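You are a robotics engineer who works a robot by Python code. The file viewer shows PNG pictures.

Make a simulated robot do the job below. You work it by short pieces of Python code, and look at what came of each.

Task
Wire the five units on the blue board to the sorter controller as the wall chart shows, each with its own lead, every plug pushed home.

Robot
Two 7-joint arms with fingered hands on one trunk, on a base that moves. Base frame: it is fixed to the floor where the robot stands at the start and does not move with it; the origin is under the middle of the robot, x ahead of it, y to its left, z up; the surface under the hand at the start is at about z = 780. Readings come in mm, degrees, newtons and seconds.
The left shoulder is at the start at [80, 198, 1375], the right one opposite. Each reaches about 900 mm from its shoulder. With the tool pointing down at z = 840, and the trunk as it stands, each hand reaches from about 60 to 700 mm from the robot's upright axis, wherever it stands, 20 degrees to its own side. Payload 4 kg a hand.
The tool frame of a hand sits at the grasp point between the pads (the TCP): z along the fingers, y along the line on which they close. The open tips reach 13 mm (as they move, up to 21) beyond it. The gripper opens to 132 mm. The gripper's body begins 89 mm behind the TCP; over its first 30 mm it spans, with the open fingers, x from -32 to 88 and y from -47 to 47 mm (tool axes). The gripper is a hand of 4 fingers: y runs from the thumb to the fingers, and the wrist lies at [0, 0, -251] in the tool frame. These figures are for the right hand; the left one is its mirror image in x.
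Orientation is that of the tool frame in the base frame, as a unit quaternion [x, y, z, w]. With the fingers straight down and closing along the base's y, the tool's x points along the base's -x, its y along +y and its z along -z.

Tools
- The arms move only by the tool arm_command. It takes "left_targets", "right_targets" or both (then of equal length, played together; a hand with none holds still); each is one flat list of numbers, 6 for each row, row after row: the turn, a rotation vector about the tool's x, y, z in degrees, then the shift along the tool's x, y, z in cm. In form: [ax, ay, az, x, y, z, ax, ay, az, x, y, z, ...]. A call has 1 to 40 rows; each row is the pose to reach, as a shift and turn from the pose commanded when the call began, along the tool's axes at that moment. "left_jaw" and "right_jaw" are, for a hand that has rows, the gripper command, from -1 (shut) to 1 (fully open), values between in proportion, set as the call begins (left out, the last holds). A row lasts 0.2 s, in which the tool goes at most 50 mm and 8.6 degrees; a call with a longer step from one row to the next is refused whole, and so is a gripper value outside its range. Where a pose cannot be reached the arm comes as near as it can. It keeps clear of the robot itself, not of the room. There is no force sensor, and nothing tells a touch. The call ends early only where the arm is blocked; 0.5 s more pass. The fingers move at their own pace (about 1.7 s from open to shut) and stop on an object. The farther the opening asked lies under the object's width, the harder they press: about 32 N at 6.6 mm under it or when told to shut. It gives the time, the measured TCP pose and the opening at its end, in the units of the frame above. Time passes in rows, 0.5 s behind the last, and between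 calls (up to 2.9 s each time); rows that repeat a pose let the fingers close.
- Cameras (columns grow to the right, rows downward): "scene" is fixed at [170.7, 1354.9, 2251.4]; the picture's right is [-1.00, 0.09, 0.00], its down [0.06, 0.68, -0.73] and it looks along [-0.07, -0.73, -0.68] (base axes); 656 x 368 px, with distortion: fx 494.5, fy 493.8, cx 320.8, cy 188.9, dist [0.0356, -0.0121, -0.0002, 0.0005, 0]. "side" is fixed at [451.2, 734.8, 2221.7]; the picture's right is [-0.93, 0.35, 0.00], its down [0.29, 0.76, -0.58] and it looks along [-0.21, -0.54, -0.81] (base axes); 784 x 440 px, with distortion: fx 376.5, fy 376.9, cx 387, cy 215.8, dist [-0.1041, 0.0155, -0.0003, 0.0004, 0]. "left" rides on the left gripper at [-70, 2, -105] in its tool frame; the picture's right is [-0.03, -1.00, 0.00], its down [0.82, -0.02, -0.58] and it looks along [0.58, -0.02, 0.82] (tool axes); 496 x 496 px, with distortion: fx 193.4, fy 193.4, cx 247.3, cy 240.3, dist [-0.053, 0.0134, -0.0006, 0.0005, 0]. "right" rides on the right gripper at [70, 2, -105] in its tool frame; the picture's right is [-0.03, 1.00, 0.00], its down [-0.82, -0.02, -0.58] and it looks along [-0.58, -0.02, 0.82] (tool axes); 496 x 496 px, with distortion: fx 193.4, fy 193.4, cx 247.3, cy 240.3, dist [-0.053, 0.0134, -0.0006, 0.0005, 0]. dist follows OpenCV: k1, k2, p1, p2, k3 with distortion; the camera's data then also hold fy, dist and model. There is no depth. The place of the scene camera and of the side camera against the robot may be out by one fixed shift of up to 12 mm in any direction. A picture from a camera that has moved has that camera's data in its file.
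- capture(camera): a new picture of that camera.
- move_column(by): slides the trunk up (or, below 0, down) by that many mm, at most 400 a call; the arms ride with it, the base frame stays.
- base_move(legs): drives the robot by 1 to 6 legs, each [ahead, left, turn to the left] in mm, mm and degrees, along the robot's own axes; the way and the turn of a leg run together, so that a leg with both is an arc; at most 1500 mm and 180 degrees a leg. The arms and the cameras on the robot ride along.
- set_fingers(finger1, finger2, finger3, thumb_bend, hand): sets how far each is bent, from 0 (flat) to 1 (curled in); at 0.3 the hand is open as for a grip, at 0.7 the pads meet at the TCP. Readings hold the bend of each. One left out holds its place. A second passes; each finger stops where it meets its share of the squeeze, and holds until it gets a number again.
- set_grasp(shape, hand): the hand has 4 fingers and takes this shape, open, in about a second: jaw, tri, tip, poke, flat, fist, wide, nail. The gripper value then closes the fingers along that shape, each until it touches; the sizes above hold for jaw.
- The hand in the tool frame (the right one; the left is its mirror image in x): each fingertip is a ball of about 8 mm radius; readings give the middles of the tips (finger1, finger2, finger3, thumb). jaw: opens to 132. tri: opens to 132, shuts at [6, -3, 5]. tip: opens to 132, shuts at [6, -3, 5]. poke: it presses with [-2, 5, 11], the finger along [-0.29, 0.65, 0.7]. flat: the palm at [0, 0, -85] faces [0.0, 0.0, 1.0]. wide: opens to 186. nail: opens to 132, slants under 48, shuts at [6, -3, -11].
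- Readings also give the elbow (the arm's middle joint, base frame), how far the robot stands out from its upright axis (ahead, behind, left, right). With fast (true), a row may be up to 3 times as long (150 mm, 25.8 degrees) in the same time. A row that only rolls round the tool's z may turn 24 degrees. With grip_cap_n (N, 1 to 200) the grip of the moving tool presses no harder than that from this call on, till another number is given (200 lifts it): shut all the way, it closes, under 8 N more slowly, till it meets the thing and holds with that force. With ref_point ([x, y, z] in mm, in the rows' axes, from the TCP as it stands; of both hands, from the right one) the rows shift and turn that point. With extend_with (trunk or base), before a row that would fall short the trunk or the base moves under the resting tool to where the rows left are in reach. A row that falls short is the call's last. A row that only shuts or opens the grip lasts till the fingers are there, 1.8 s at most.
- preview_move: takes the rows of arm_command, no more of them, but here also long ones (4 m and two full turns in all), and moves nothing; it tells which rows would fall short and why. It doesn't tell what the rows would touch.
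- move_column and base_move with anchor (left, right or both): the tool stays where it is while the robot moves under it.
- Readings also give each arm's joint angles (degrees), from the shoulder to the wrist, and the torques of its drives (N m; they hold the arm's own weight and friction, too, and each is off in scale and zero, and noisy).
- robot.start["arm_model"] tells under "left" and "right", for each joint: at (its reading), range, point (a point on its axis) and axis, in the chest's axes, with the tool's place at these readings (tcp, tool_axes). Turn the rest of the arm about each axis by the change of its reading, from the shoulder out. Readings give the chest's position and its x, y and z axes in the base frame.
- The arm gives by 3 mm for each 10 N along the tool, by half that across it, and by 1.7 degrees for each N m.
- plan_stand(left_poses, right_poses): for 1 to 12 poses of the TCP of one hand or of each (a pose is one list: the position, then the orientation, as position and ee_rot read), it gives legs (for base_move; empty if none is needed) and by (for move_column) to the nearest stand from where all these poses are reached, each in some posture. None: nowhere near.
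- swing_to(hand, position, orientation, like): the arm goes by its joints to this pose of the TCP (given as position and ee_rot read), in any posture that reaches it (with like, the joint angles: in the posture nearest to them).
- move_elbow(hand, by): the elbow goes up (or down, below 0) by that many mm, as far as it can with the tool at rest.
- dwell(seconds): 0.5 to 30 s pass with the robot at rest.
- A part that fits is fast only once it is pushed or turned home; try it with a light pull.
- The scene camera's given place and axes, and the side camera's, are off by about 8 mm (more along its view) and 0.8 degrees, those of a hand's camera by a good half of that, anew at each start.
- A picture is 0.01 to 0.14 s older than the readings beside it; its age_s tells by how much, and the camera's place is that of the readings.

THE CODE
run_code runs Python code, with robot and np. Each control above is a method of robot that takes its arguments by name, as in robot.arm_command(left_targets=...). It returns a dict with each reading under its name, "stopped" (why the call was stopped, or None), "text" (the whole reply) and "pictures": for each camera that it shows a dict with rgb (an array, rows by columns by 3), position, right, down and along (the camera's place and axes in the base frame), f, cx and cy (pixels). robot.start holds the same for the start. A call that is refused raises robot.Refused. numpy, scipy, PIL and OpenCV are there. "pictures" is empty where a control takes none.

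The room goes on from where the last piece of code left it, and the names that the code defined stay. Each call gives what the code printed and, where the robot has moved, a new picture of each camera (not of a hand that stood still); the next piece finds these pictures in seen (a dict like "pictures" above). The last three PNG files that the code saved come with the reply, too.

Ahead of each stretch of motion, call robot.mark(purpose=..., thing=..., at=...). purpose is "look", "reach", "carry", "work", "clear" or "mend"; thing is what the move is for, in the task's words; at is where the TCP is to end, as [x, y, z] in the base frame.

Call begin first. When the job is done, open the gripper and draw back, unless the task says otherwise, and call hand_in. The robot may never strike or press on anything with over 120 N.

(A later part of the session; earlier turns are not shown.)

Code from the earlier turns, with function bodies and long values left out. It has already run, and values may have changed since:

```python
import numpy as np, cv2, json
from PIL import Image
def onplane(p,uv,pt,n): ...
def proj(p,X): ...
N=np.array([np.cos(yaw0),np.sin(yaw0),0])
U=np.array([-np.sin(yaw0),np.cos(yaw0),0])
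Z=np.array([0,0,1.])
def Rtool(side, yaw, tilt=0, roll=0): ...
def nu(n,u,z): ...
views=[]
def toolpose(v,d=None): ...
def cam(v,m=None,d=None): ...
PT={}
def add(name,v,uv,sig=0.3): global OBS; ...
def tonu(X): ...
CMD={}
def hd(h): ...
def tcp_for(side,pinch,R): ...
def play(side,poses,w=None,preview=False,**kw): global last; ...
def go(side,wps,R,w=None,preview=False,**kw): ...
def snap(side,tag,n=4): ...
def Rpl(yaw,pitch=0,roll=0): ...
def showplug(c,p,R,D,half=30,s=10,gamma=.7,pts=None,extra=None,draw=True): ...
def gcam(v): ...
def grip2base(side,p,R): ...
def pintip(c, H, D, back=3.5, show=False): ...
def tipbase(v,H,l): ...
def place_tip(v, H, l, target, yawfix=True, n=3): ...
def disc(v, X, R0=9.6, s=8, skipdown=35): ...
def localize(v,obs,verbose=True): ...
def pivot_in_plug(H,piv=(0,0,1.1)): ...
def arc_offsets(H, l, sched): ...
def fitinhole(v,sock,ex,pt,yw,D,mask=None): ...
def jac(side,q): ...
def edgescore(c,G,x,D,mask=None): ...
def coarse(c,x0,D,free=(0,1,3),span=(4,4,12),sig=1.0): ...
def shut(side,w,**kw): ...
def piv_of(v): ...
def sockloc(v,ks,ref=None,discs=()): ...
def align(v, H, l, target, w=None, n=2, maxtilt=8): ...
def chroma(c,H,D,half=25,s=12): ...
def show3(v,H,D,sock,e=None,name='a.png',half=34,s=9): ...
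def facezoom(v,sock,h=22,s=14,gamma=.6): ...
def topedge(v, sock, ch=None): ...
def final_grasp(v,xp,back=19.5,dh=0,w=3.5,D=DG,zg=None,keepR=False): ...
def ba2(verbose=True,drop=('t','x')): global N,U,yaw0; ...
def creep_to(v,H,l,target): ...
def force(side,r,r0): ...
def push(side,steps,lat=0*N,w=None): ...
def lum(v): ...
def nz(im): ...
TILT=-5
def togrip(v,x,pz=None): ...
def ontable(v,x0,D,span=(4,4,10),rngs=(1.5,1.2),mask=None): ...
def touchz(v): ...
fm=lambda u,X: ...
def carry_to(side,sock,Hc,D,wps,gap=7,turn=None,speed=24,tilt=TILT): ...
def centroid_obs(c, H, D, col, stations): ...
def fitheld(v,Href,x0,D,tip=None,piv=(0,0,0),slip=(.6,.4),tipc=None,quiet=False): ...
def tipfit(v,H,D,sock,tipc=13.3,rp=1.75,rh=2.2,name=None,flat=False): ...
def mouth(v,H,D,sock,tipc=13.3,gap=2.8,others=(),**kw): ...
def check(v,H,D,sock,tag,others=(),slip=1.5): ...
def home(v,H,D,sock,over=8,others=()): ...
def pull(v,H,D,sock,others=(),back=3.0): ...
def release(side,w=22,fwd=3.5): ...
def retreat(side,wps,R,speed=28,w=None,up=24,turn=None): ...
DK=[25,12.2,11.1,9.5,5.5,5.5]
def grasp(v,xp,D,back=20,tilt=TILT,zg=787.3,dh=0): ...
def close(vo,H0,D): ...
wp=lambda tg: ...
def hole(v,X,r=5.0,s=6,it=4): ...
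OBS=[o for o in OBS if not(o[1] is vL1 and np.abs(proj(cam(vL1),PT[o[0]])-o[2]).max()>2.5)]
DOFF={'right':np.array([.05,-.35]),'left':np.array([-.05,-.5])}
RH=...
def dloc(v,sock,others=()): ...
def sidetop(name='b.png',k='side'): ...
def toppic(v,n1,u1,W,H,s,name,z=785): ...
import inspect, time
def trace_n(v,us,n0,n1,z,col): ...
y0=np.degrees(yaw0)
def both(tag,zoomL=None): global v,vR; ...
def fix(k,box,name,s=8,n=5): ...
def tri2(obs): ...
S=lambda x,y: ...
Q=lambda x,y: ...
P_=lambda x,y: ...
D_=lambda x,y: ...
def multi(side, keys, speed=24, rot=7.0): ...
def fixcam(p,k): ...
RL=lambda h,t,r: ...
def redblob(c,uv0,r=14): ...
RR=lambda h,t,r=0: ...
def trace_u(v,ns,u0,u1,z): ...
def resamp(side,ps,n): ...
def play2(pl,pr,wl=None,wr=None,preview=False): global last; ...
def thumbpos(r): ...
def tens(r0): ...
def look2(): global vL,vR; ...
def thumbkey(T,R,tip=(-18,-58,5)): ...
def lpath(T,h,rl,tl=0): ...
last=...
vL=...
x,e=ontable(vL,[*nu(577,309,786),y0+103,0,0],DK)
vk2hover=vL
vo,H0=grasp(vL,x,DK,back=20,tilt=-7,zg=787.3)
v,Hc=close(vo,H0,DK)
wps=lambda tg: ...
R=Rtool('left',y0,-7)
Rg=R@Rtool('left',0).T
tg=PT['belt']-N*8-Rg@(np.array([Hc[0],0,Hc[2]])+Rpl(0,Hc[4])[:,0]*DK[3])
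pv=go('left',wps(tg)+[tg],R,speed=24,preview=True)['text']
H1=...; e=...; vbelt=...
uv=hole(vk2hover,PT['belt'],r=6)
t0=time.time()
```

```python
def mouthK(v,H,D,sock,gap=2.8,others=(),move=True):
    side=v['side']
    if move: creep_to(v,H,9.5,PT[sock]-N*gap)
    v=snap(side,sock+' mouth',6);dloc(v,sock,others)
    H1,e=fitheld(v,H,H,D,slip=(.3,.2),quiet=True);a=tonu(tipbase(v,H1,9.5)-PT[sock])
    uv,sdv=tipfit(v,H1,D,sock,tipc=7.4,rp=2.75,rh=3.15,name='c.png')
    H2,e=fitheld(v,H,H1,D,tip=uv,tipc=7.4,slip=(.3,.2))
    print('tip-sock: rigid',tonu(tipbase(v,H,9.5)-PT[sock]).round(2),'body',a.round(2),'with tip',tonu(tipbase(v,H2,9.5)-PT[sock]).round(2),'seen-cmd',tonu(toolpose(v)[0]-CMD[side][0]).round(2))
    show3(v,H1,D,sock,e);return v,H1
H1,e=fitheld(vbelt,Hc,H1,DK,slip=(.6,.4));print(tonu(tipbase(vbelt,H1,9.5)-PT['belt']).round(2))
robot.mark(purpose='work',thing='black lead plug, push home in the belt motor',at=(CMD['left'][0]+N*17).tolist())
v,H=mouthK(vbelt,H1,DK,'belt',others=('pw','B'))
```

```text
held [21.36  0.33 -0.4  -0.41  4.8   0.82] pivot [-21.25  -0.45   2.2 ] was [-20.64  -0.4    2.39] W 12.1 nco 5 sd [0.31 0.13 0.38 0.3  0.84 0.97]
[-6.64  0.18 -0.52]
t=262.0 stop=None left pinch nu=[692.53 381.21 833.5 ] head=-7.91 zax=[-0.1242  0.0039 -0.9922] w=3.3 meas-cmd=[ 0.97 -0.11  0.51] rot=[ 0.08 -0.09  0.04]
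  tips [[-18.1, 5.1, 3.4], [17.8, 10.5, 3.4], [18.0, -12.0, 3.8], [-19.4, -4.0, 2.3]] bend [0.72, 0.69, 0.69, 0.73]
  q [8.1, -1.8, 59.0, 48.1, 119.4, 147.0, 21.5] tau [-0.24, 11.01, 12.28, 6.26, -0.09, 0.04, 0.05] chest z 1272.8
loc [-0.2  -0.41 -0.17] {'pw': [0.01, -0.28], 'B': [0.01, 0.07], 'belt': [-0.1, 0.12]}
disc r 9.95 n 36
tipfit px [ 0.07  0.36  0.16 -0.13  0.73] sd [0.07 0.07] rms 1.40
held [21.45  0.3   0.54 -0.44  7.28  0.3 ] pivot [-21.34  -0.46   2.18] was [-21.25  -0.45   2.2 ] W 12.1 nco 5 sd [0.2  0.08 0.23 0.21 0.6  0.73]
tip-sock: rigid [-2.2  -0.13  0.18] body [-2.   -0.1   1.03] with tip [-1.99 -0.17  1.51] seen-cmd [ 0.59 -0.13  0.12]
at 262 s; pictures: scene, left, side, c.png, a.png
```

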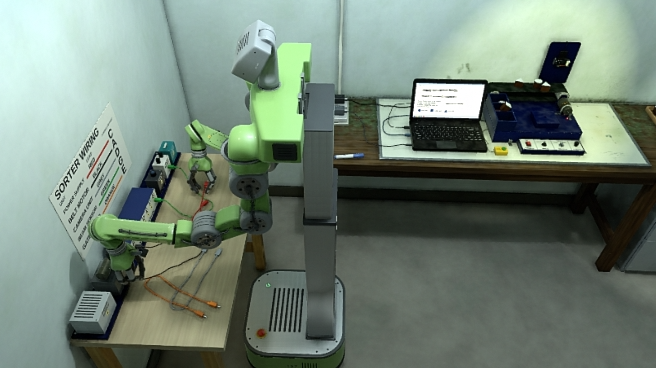

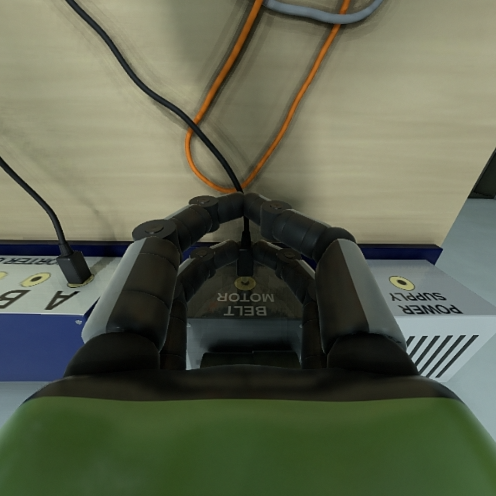

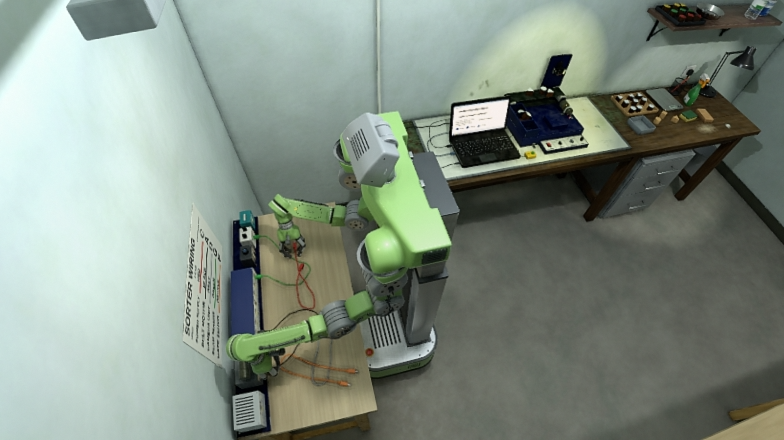

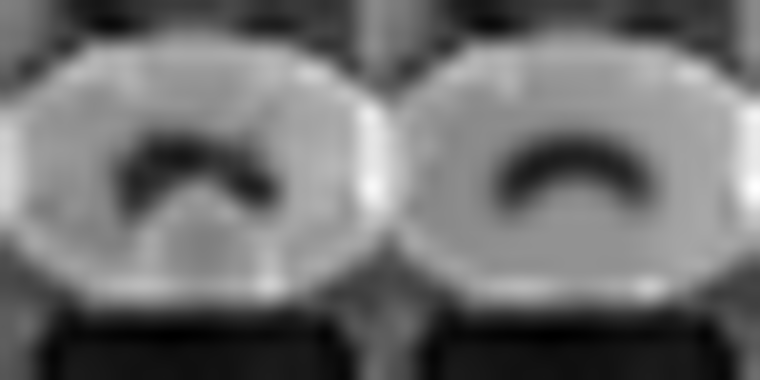

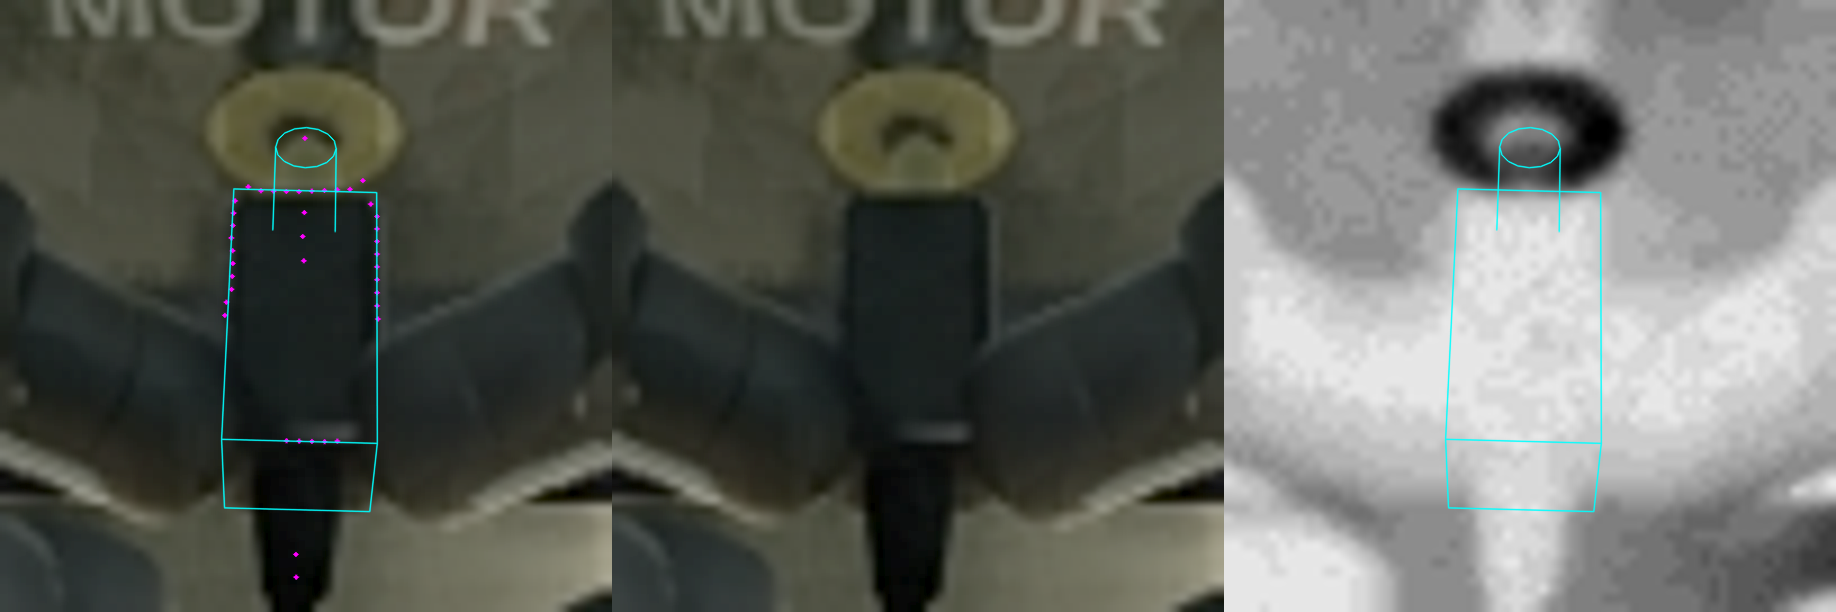

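```python
R0_=last
push('left',(1.5,4.5,7.5),lat=-Z*.7+U*.1)
v,H2,e=check(v,H,DK,'belt','in',others=('pw','B'));show3(v,H2,DK,'belt',e)
```

```text
t=262.8 stop=None left pinch nu=[696.73 381.46 831.51] head=-7.93 zax=[-0.124  -0.0001 -0.9923] w=3.3 meas-cmd=[-2.33  0.06 -0.79] rot=[-0.15 -0.1   0.05]
  tips [[-18.1, 5.1, 3.4], [17.8, 10.5, 3.4], [19.1, -10.7, 4.2], [-19.4, -4.0, 2.3]] bend [0.72, 0.69, 0.69, 0.73]
  q [8.0, 0.2, 57.4, 47.2, 119.9, 146.3, 22.1] tau [-0.96, 13.8, 13.17, 6.52, -0.05, -0.46, 0.07] chest z 1273.0
loc [-0.33  0.17  0.45] {'pw': [0.1, -0.13], 'B': [-0.02, -0.05], 'belt': [-0.04, 0.16]}
disc r 9.85 n 36
held [21.23  0.26 -0.55 -0.41  4.39  0.34] pivot [-21.12  -0.4    2.18] was [-21.37  -0.46   2.16] W 12.2 nco 5 sd [0.35 0.13 0.38 0.3  0.77 0.94]
in face-sock [-6.8   0.64 -0.97] rigid [-6.45  0.74 -0.24] seen-cmd [-1.86  0.49 -0.57] F [ 5.8  0.2 -1.5] edge -3.7
at 263 s; pictures: scene, left, side, a.png
```

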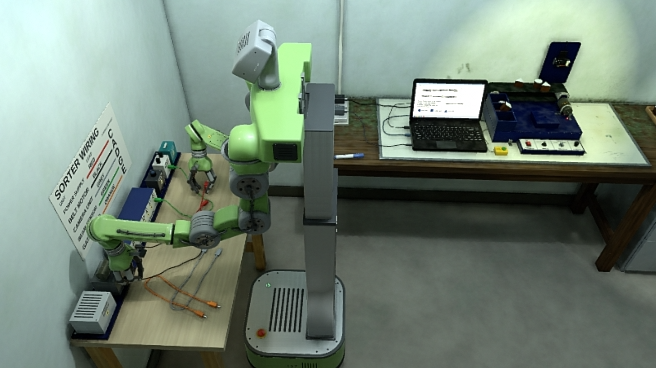

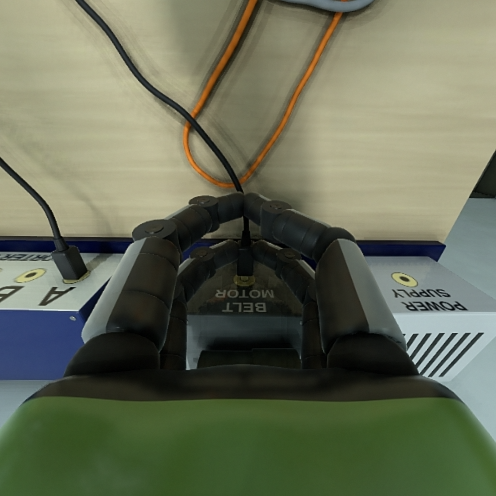

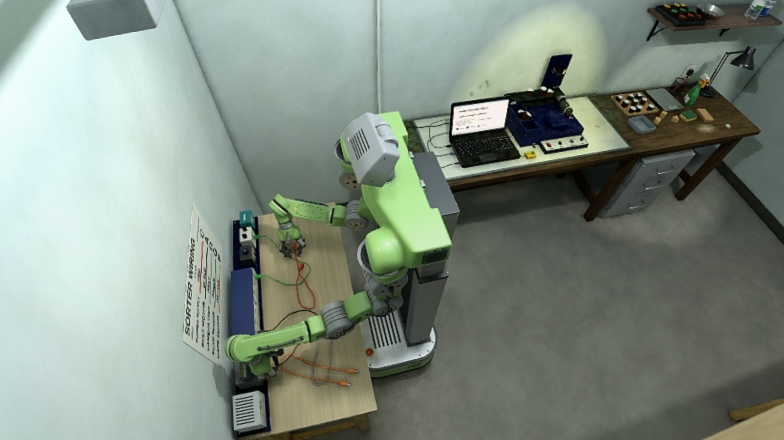

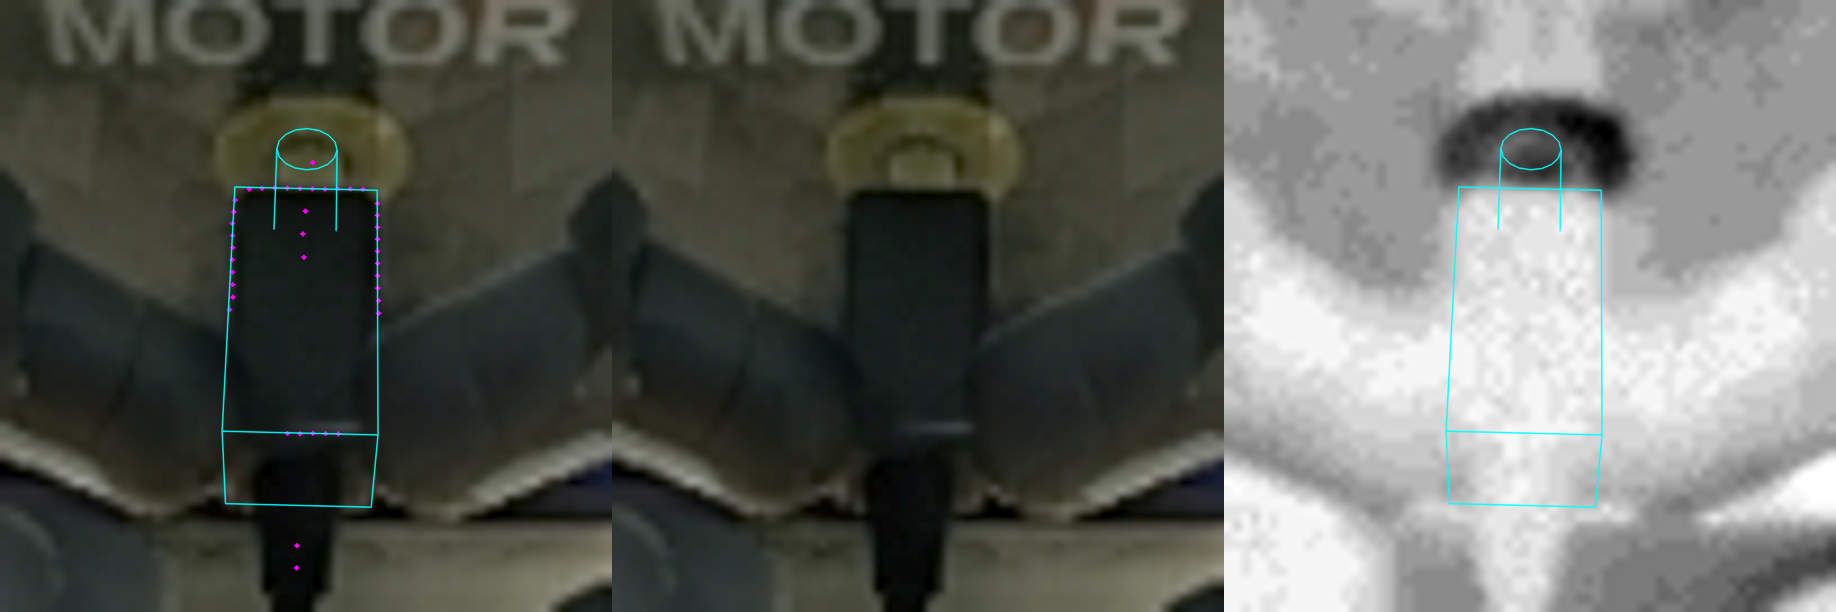

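```python
p,R=CMD['left'];CMD['left']=(p,R)
rem=-(tipbase(v,H2,0)-PT['belt'])@N-(CMD['left'][0]-toolpose(v)[0])@N;print(rem)
push('left',(rem*.45,rem,rem+4.8,rem+8),lat=-U*.4+Z*.3)
v,H3,e=check(v,H2,DK,'belt','home',others=('pw','B'));show3(v,H3,DK,'belt',e)
```

```text
4.935430570059487
t=264.1 stop=None left pinch nu=[704.87 381.36 832.3 ] head=-7.93 zax=[-0.1302  0.0015 -0.9915] w=3.3 meas-cmd=[-7.07  0.36 -0.19] rot=[-0.06  0.25  0.04]
  tips [[-18.1, 5.1, 3.4], [18.4, 10.6, 3.5], [19.1, -10.7, 4.2], [-19.4, -4.0, 2.3]] bend [0.72, 0.69, 0.69, 0.73]
  q [7.8, 3.7, 54.7, 45.6, 120.7, 145.4, 23.2] tau [-1.45, 18.63, 16.39, 9.46, 0.24, -1.93, -0.03] chest z 1272.1
loc [-0.06  0.77 -0.26] {'pw': [0.02, -0.25], 'B': [0.05, -0.06], 'belt': [0.05, 0.28]}
disc r 9.95 n 30
held [20.43  0.32 -0.77 -0.26  4.06  0.07] pivot [-20.32  -0.41   2.22] was [-21.12  -0.4    2.18] W 12.5 nco 5 sd [0.47 0.13 0.63 0.3  1.71 0.96]
home face-sock [-0.03  0.18 -1.29] rigid [ 0.8   0.11 -1.18] seen-cmd [-7.13  0.27 -0.84] F [19.7  1.1 -2.9] edge 4.7
at 264 s; pictures: scene, left, side, a.png
```

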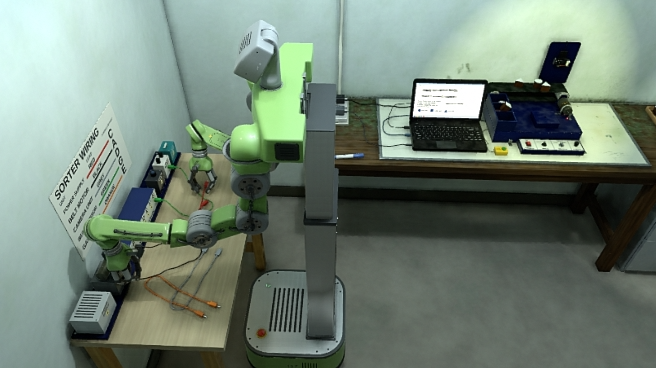

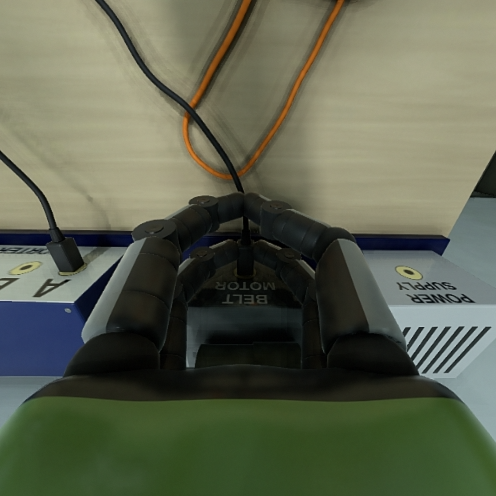

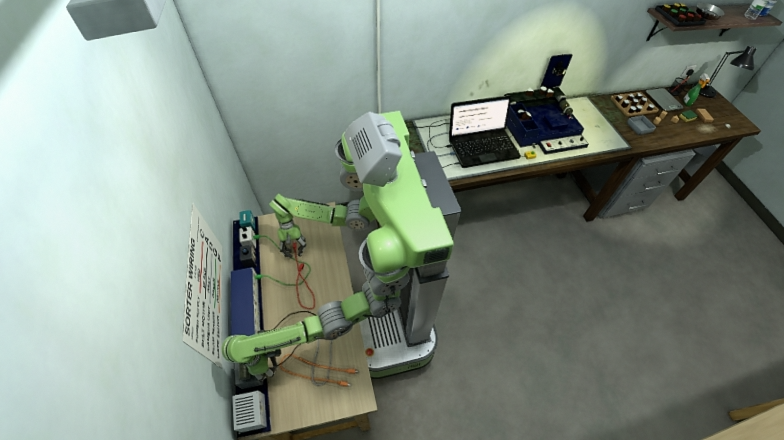

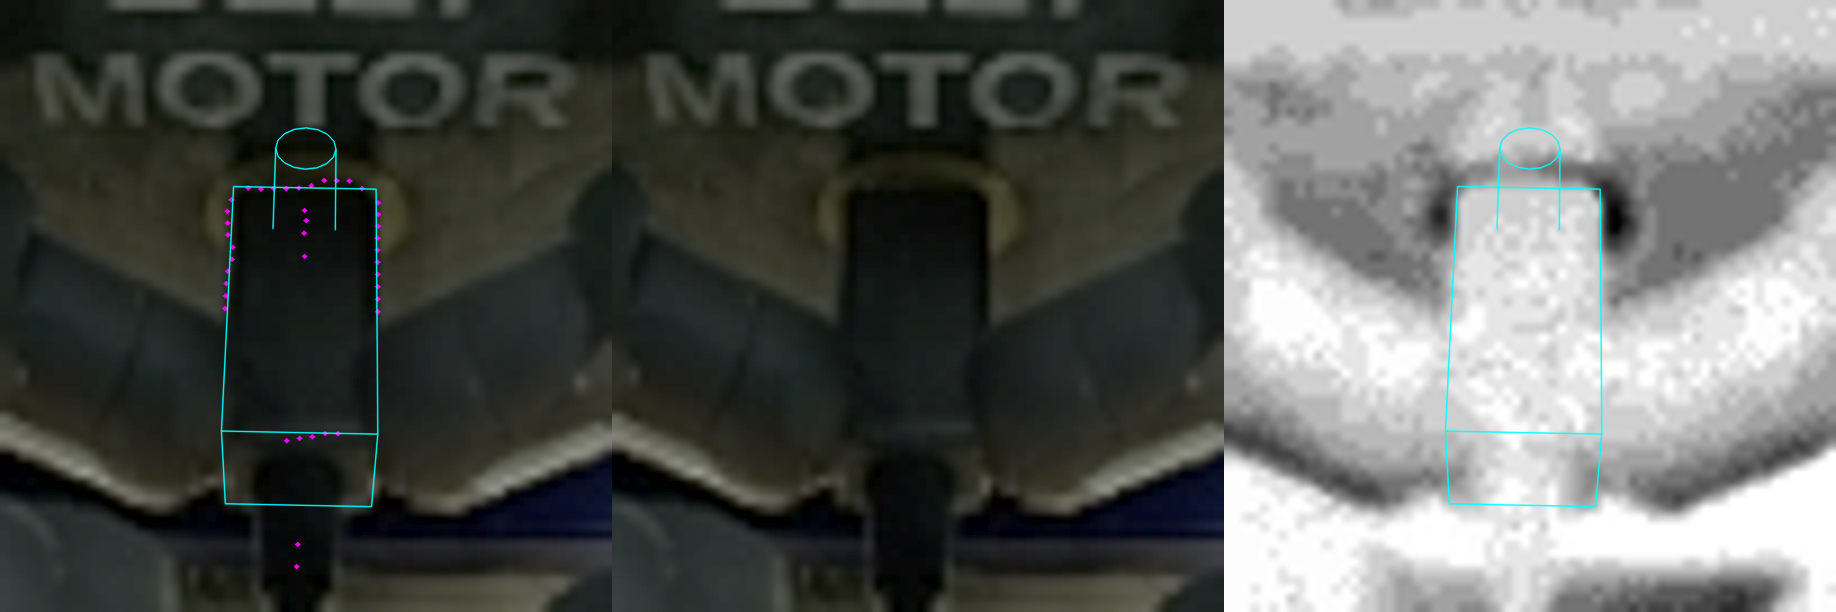

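```python
vh=v
v,H4=pull(v,H3,DK,'belt',others=('pw','B'),back=3.3)
old=[q for q in VIEWS if q['tag'] in('home','pull')] if 'VIEWS' in globals() else []
print(len(old),[ (q['tag'],q['side']) for q in old])
ims=[facezoom(vh,'belt',16,12,.5),facezoom(v,'belt',16,12,.5)]
for q in old:
    if q['side']=='left' and q is not vh and q is not v: ims.append(facezoom(q,'A',16,12,.5));print(q['tag'],topedge(q,'A'))
Image.fromarray(np.hstack(ims)).save('a.png')
```

```text
t=265.0 stop=None left pinch nu=[703.   381.98 832.67] head=-8.04 zax=[-0.1261  0.0019 -0.992 ] w=3.3 meas-cmd=[1.46 1.01 0.11] rot=[-0.05  0.02 -0.07]
  tips [[-18.1, 5.1, 3.4], [17.9, 10.2, 3.5], [19.1, -10.7, 4.2], [-19.4, -4.0, 2.3]] bend [0.72, 0.69, 0.69, 0.73]
  q [7.9, 1.5, 56.4, 47.0, 120.2, 145.9, 22.5] tau [0.17, 10.74, 12.14, 5.79, -0.43, 0.37, 0.01] chest z 1272.7
loc [ 0.59 -0.39  0.2 ] {'pw': [-0.0, -0.24], 'B': [0.03, 0.01], 'belt': [-0.1, 0.39]}
disc r 9.95 n 30
held [21.25  0.41 -0.73  0.05  3.89 -0.05] pivot [-21.15  -0.4    2.17] was [-20.32  -0.41   2.22] W 12.5 nco 3 sd [0.35 0.16 0.42 0.92 0.88 0.97]
pull face-sock [-0.4   0.22 -0.99] rigid [-1.23  0.14 -0.92] seen-cmd [ 2.02  0.34 -0.75] F [-4.5  0.5  2.5] edge 4.5
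0 []
at 265 s; pictures: scene, side, a.png
```

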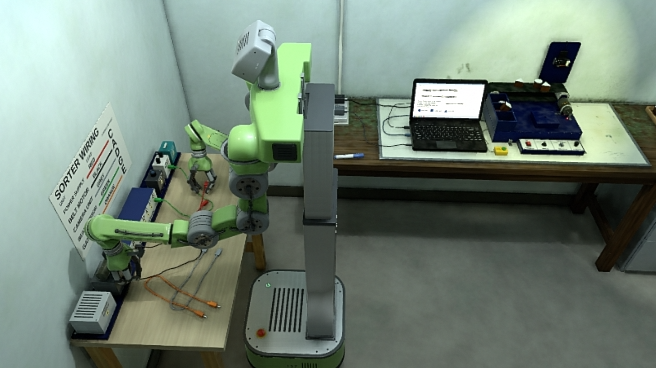

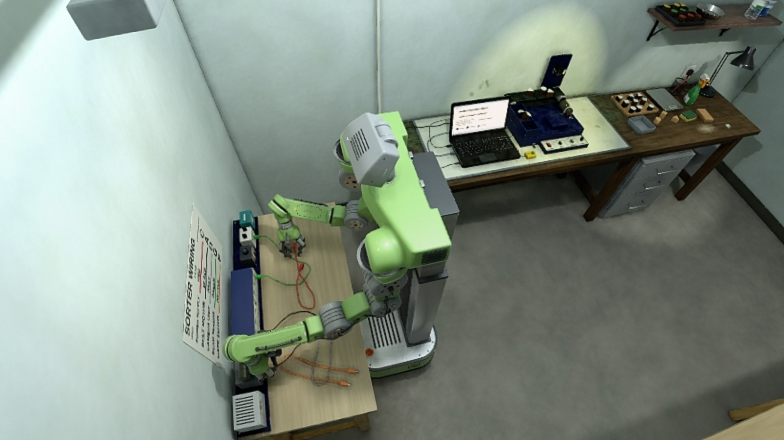

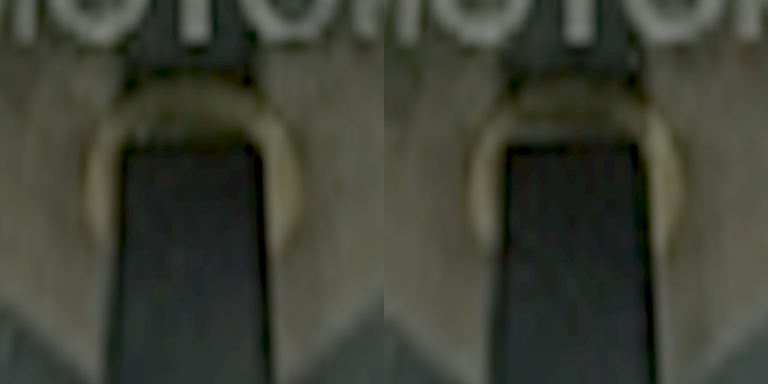

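```python
old=[q for q in views if q['tag'] in('home','pull')];print([(q['tag'],q['side'],tonu(q['tcp']).round()) for q in old])
ims=[facezoom(vh,'belt',16,12,.5),facezoom(v,'belt',16,12,.5)]
for q in old:
    if q['side']=='left' and q is not vh and q is not v: ims.append(facezoom(q,'A',16,12,.5));print(q['tag'],topedge(q,'A'),tonu(grip2base('left',*toolpose(q))[0]-PT['A']))
print(tonu(grip2base('left',*toolpose(vh))[0]-PT['belt']))
Image.fromarray(np.hstack(ims)).save('a.png')
```

```text
[('home', 'right', array([ 690., -197.,  838.])), ('pull', 'right', array([ 689., -197.,  838.])), ('home', 'left', array([689., 241., 838.])), ('pull', 'left', array([687., 242., 838.])), ('home', 'left', array([688., 381., 839.])), ('pull', 'left', array([686., 382., 839.]))]
home 5.6 [-19.31562443  -0.28862008   1.88231969]
pull 5.699999999999999 [-20.59302069  -0.07019899   2.30993319]
[-20.17402726  -0.11347555   2.15295952]
at 265 s; pictures: a.png
```

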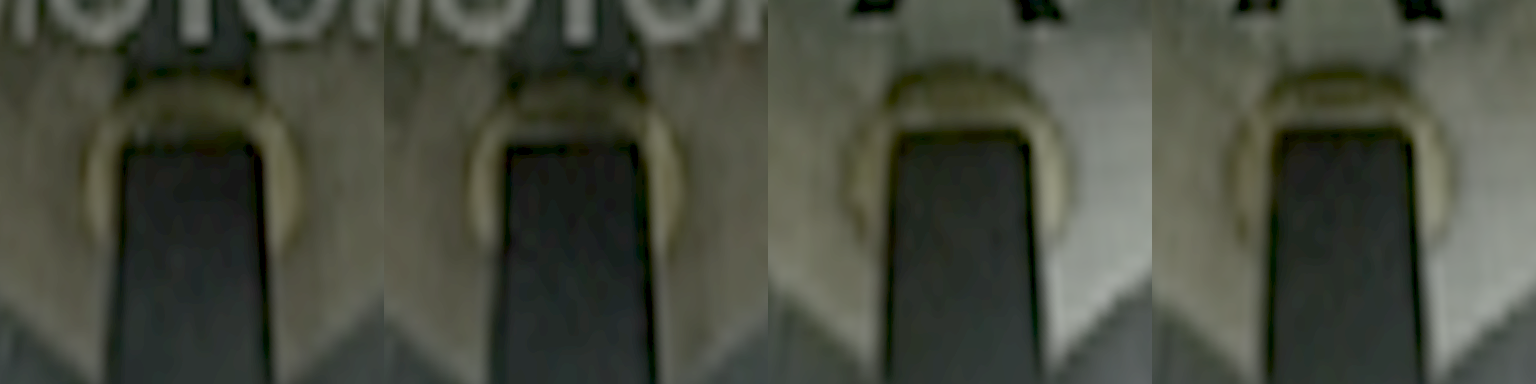

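```python
robot.mark(purpose='clear',thing='black lead plug',at=tcp_for('left',nu(610,400,880),RL(-40,-3,0)).tolist())
release('left',w=22,fwd=3.0)
ps=retreat('left',[nu(660,385,875),nu(615,395,880)],RL(-40,-3,0));pv=play('left',ps,preview=True)['text'];print(pv[:100])
play('left',ps)
vL=snap('left','belt done',6);Image.fromarray(cv2.resize(cam(vL)['rgb'],None,fx=2,fy=2,interpolation=cv2.INTER_CUBIC)).save('b.png')
CUR='red';THING='red lead plug, to socket C'
vR=snap('right','r2 open',6)
x,e=ontable(vR,[*nu(556,-156,786),y0-91,0,0],DK);print(tonu(x[:3]).round(1),x[3:].round(1))
Image.fromarray(showplug(cam(vR),x[:3],Rpl(*x[3:]),DK,55,7,pts=e)).save('a.png')
```

```text
t=265.7 stop=None left pinch nu=[703.44 381.97 832.84] head=-7.92 zax=[-0.1221  0.002  -0.9925] w=3.3 meas-cmd=[-1.13  0.96  0.21] rot=[-0.03 -0.21  0.04]
  tips [[-18.1, 5.1, 3.4], [17.9, 10.2, 3.5], [19.1, -10.7, 4.2], [-19.4, -4.0, 2.3]] bend [0.72, 0.69, 0.69, 0.73]
  q [7.8, 2.1, 56.0, 46.7, 120.3, 145.8, 22.7] tau [-0.92, 13.58, 13.55, 6.49, -0.1, -0.03, -0.01] chest z 1271.8
t=266.9 stop=None left pinch nu=[704.61 382.13 831.5 ] head=-7.92 zax=[-0.1241  0.0019 -0.9923] w=23.2 meas-cmd=[ 0.05  1.12 -1.09] rot=[-0.04 -0.1   0.05]
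  tips [[-18.0, 18.1, 4.7], [18.2, 19.8, 5.0], [18.0, -19.9, 4.8], [-19.1, -19.5, 5.3]] bend [0.64, 0.63, 0.63, 0.63]
  q [7.8, 2.0, 56.0, 46.8, 120.3, 145.8, 22.7] tau [-0.65, 11.76, 12.12, 5.78, -0.17, 0.15, 0.03] chest z 1272.5
every row is in reach
left fingertips at the last pose, as now bent (base frame): [[625.0, 323.0, 88
t=269.2 stop=None left pinch nu=[613.76 395.31 881.09] head=-47.43 zax=[-0.0351  0.0371 -0.9987] w=23.2 meas-cmd=[-1.33  0.22  1.06] rot=[ 0.21 -0.29  0.3 ]
  tips [[-18.4, 19.0, 5.6], [18.2, 19.8, 5.0], [18.0, -19.9, 4.8], [-19.1, -19.5, 5.3]] bend [0.64, 0.63, 0.63, 0.63]
  q [12.9, -31.7, 87.4, 54.9, 118.6, 146.3, -23.0] tau [-0.44, 6.66, 12.36, 5.62, -0.28, 0.14, 0.0] chest z 1272.6
[ 555.2 -155.5  786.2] [-99.1  -0.3   0.1]
at 269 s; pictures: scene, left, side, b.png, a.png
```

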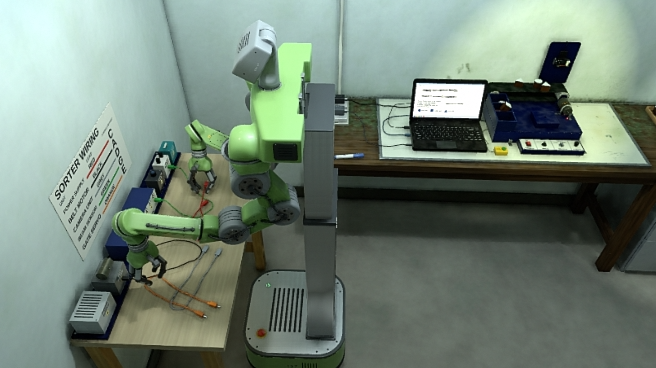

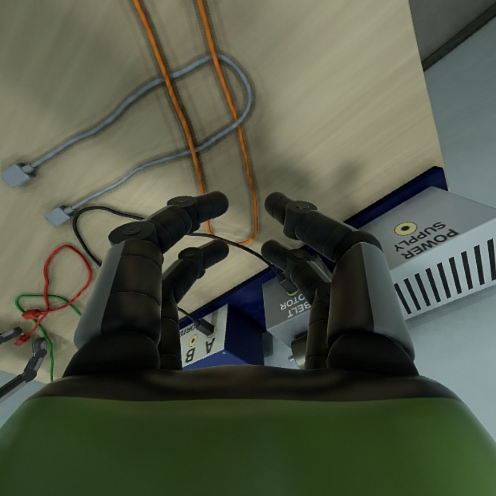

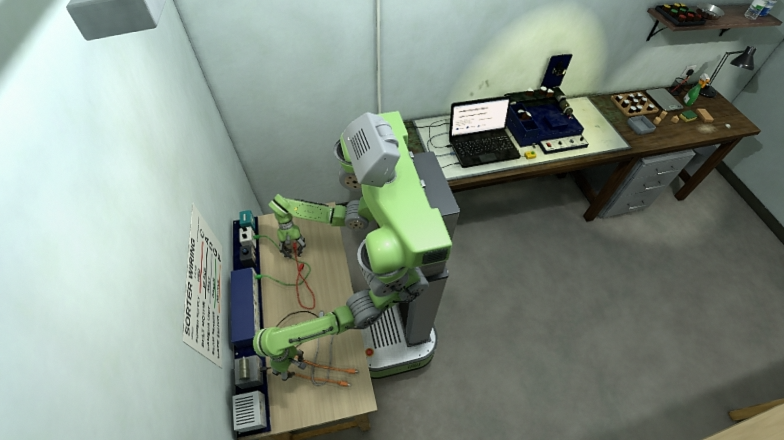

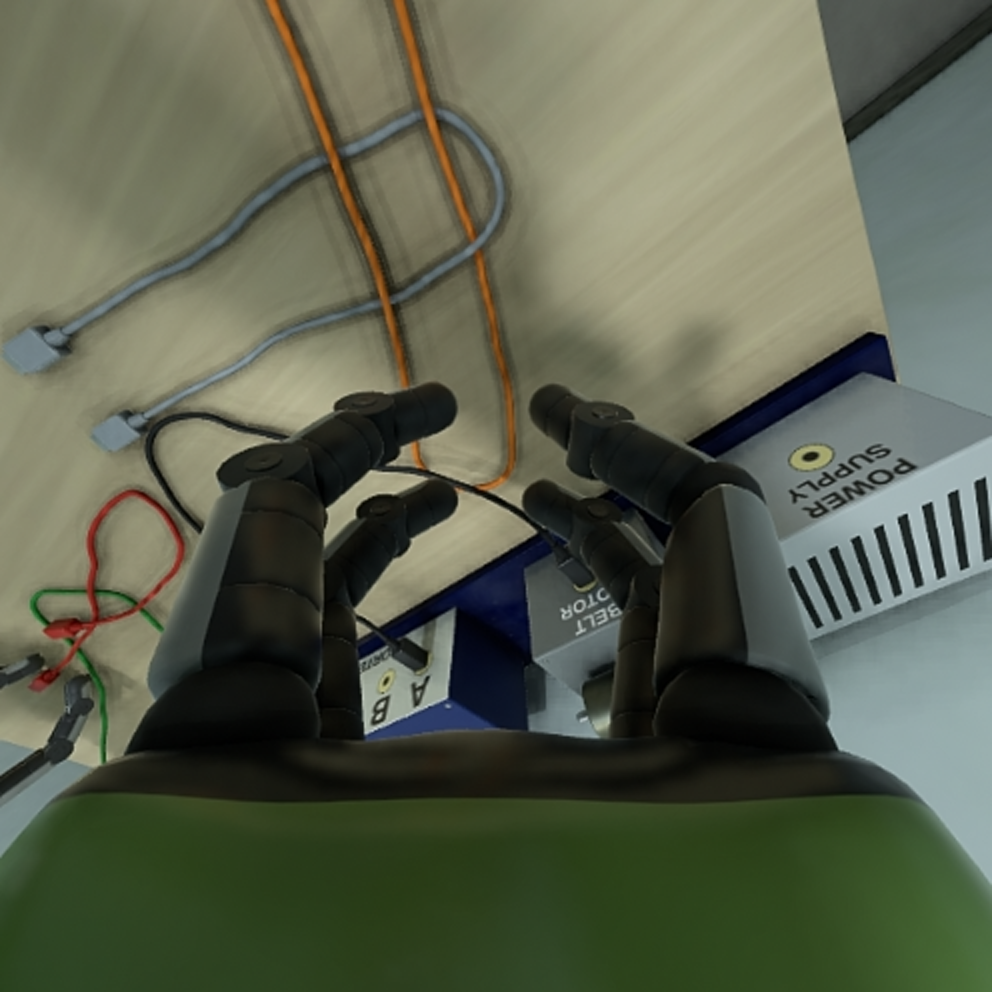

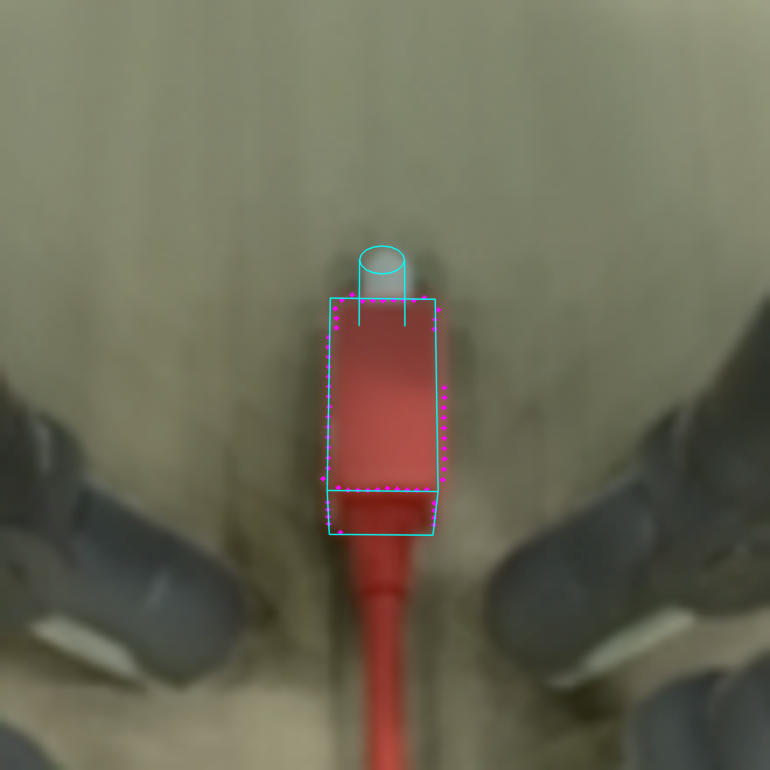

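```python
import inspect
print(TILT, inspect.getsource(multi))
Image.fromarray(showplug(cam(vR),x[:3],Rpl(*x[3:]),DK,70,6)).save('a.png')
sidetop('b.png')
Image.fromarray(cv2.resize(cam(vR)['rgb'].astype(np.uint8),None,fx=2,fy=2,interpolation=cv2.INTER_CUBIC)).save('c.png')
print(tonu(x[:3]), tonu(grip2base('right',*CMD['right'])[0]))
```

```text
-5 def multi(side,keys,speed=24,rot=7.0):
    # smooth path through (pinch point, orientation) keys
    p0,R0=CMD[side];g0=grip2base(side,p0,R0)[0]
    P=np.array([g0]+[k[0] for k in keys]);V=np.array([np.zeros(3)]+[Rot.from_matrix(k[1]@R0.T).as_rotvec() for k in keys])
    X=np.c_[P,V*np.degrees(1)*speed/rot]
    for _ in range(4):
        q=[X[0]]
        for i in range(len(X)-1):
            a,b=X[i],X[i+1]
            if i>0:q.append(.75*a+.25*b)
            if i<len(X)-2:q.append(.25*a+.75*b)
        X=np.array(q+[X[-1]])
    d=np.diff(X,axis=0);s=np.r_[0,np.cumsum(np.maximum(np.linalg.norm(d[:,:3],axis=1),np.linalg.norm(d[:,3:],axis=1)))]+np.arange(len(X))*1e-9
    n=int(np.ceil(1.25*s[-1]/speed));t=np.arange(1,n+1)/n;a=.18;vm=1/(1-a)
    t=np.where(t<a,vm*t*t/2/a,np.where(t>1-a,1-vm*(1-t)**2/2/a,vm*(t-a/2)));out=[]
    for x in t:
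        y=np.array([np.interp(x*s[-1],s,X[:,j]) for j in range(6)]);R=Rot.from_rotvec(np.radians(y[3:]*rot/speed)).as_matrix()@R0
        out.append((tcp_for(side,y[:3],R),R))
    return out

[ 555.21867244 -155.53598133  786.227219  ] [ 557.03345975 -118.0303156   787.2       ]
at 269 s; pictures: a.png, b.png, c.png
```

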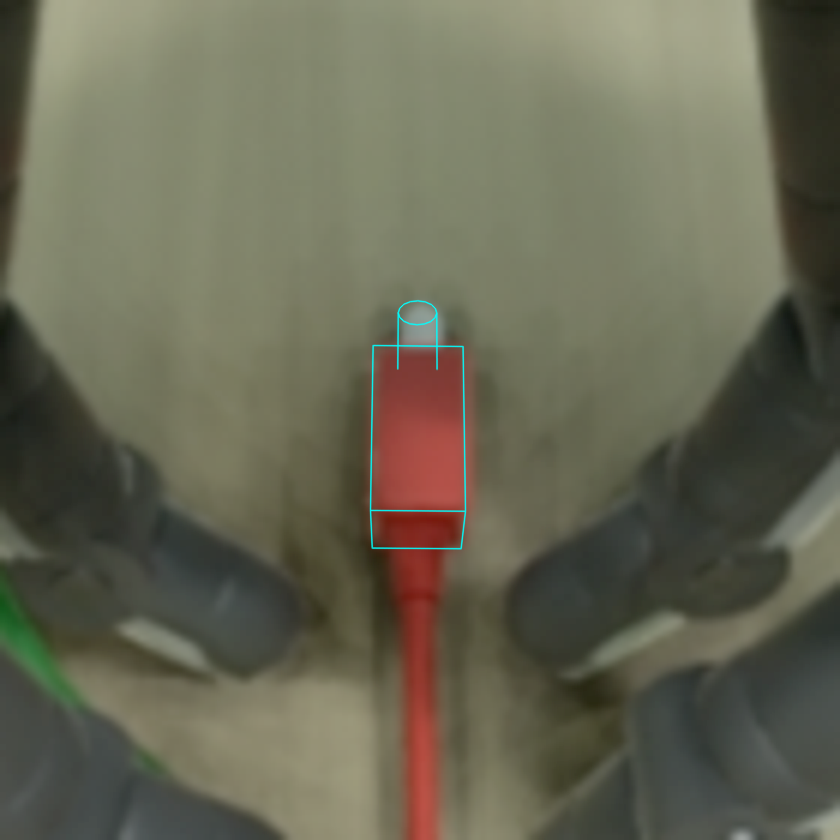

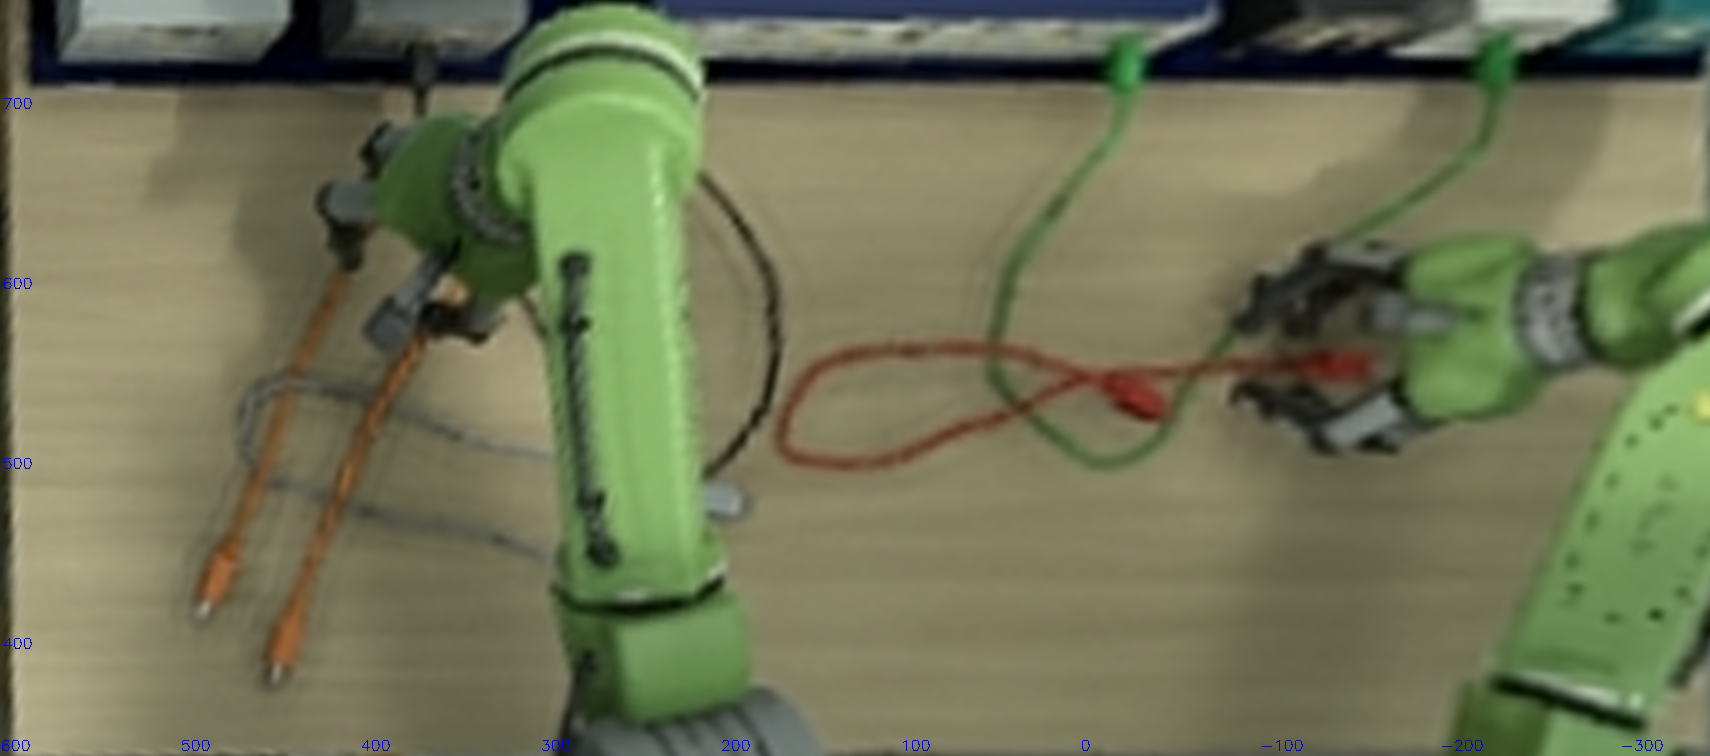

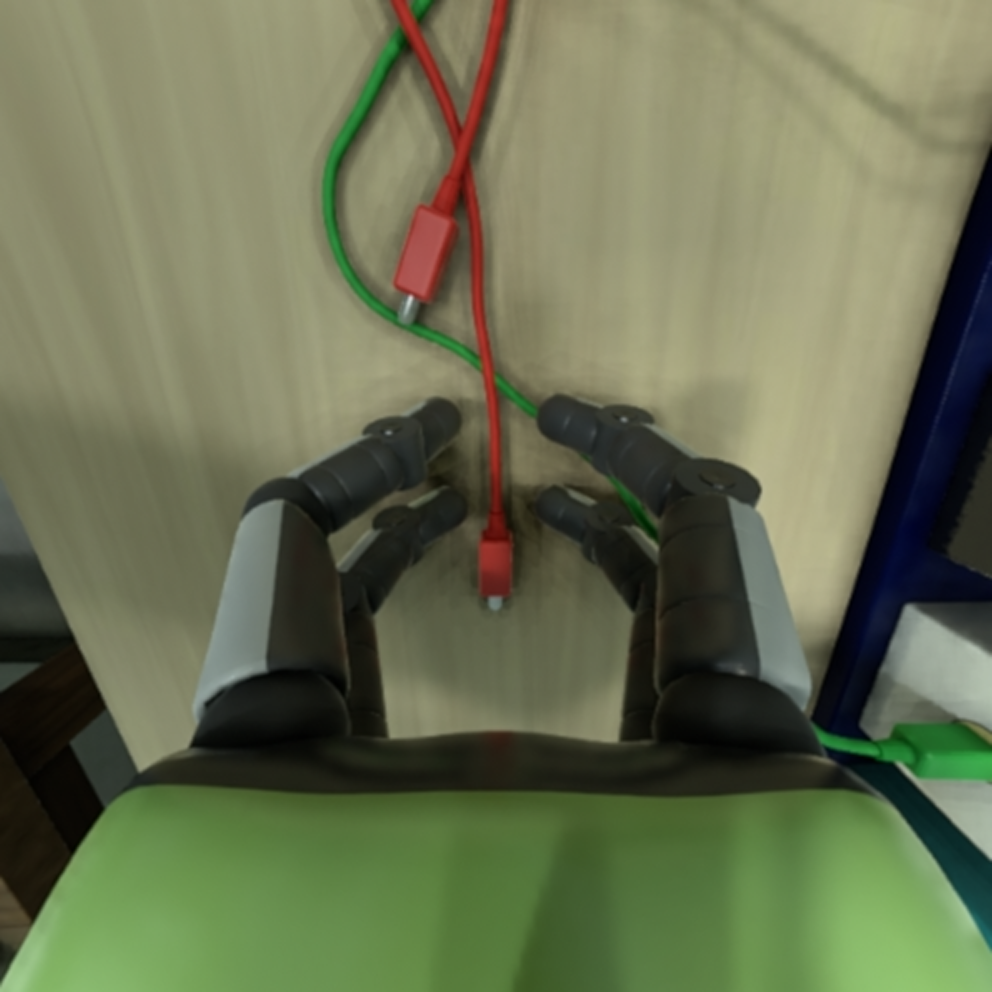

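```python
side='right'
Rg_=Rtool(side,x[3],-9);g=x[:3]-hd(x[3])*20;g[2]=787.3
robot.mark(purpose='reach',thing='red lead plug',at=tcp_for(side,g,Rg_).tolist())
pm,Rm=toolpose(vR);p0=grip2base(side,*CMD[side])[0]
mid=(g+p0)/2+Z*5
r0=last
go(side,[mid,g+Z*1.5,g],Rg_,speed=12)
vo=snap(side,'open at plug',4);touchz(vo)
x,e=ontable(vo,x,DK,span=(2,2,4));H0=togrip(vo,x);print('open',H0.round(2),'pivot',pivot_in_plug(H0,(0,0,0)).round(2))
Image.fromarray(showplug(cam(vo),x[:3],Rpl(*x[3:]),DK,55,7,pts=e)).save('a.png')
```

```text
t=270.1 stop=None right pinch nu=[ 556.94 -134.03  790.23] head=-99.08 zax=[ 0.0097  0.1572 -0.9875] w=23.9 meas-cmd=[1.19 1.5  2.95] rot=[ 0.05 -0.34 -0.03]
  tips [[17.9, 19.7, 5.2], [-17.9, 21.2, 5.1], [-17.8, -21.1, 6.1], [18.4, -19.7, 5.8]] bend [0.63, 0.61, 0.62, 0.63]
  q [14.6, -36.1, 62.0, 79.2, 138.6, 135.7, 119.1] tau [-0.77, 3.27, 7.86, 5.31, -0.74, -0.7, 0.02] chest z 1272.8
pinch z 790.42
open [22.06 -1.61 -0.66 -0.05  8.86 -0.18] pivot [-21.7    1.58   4.05]
at 270 s; pictures: scene, right, side, a.png
```

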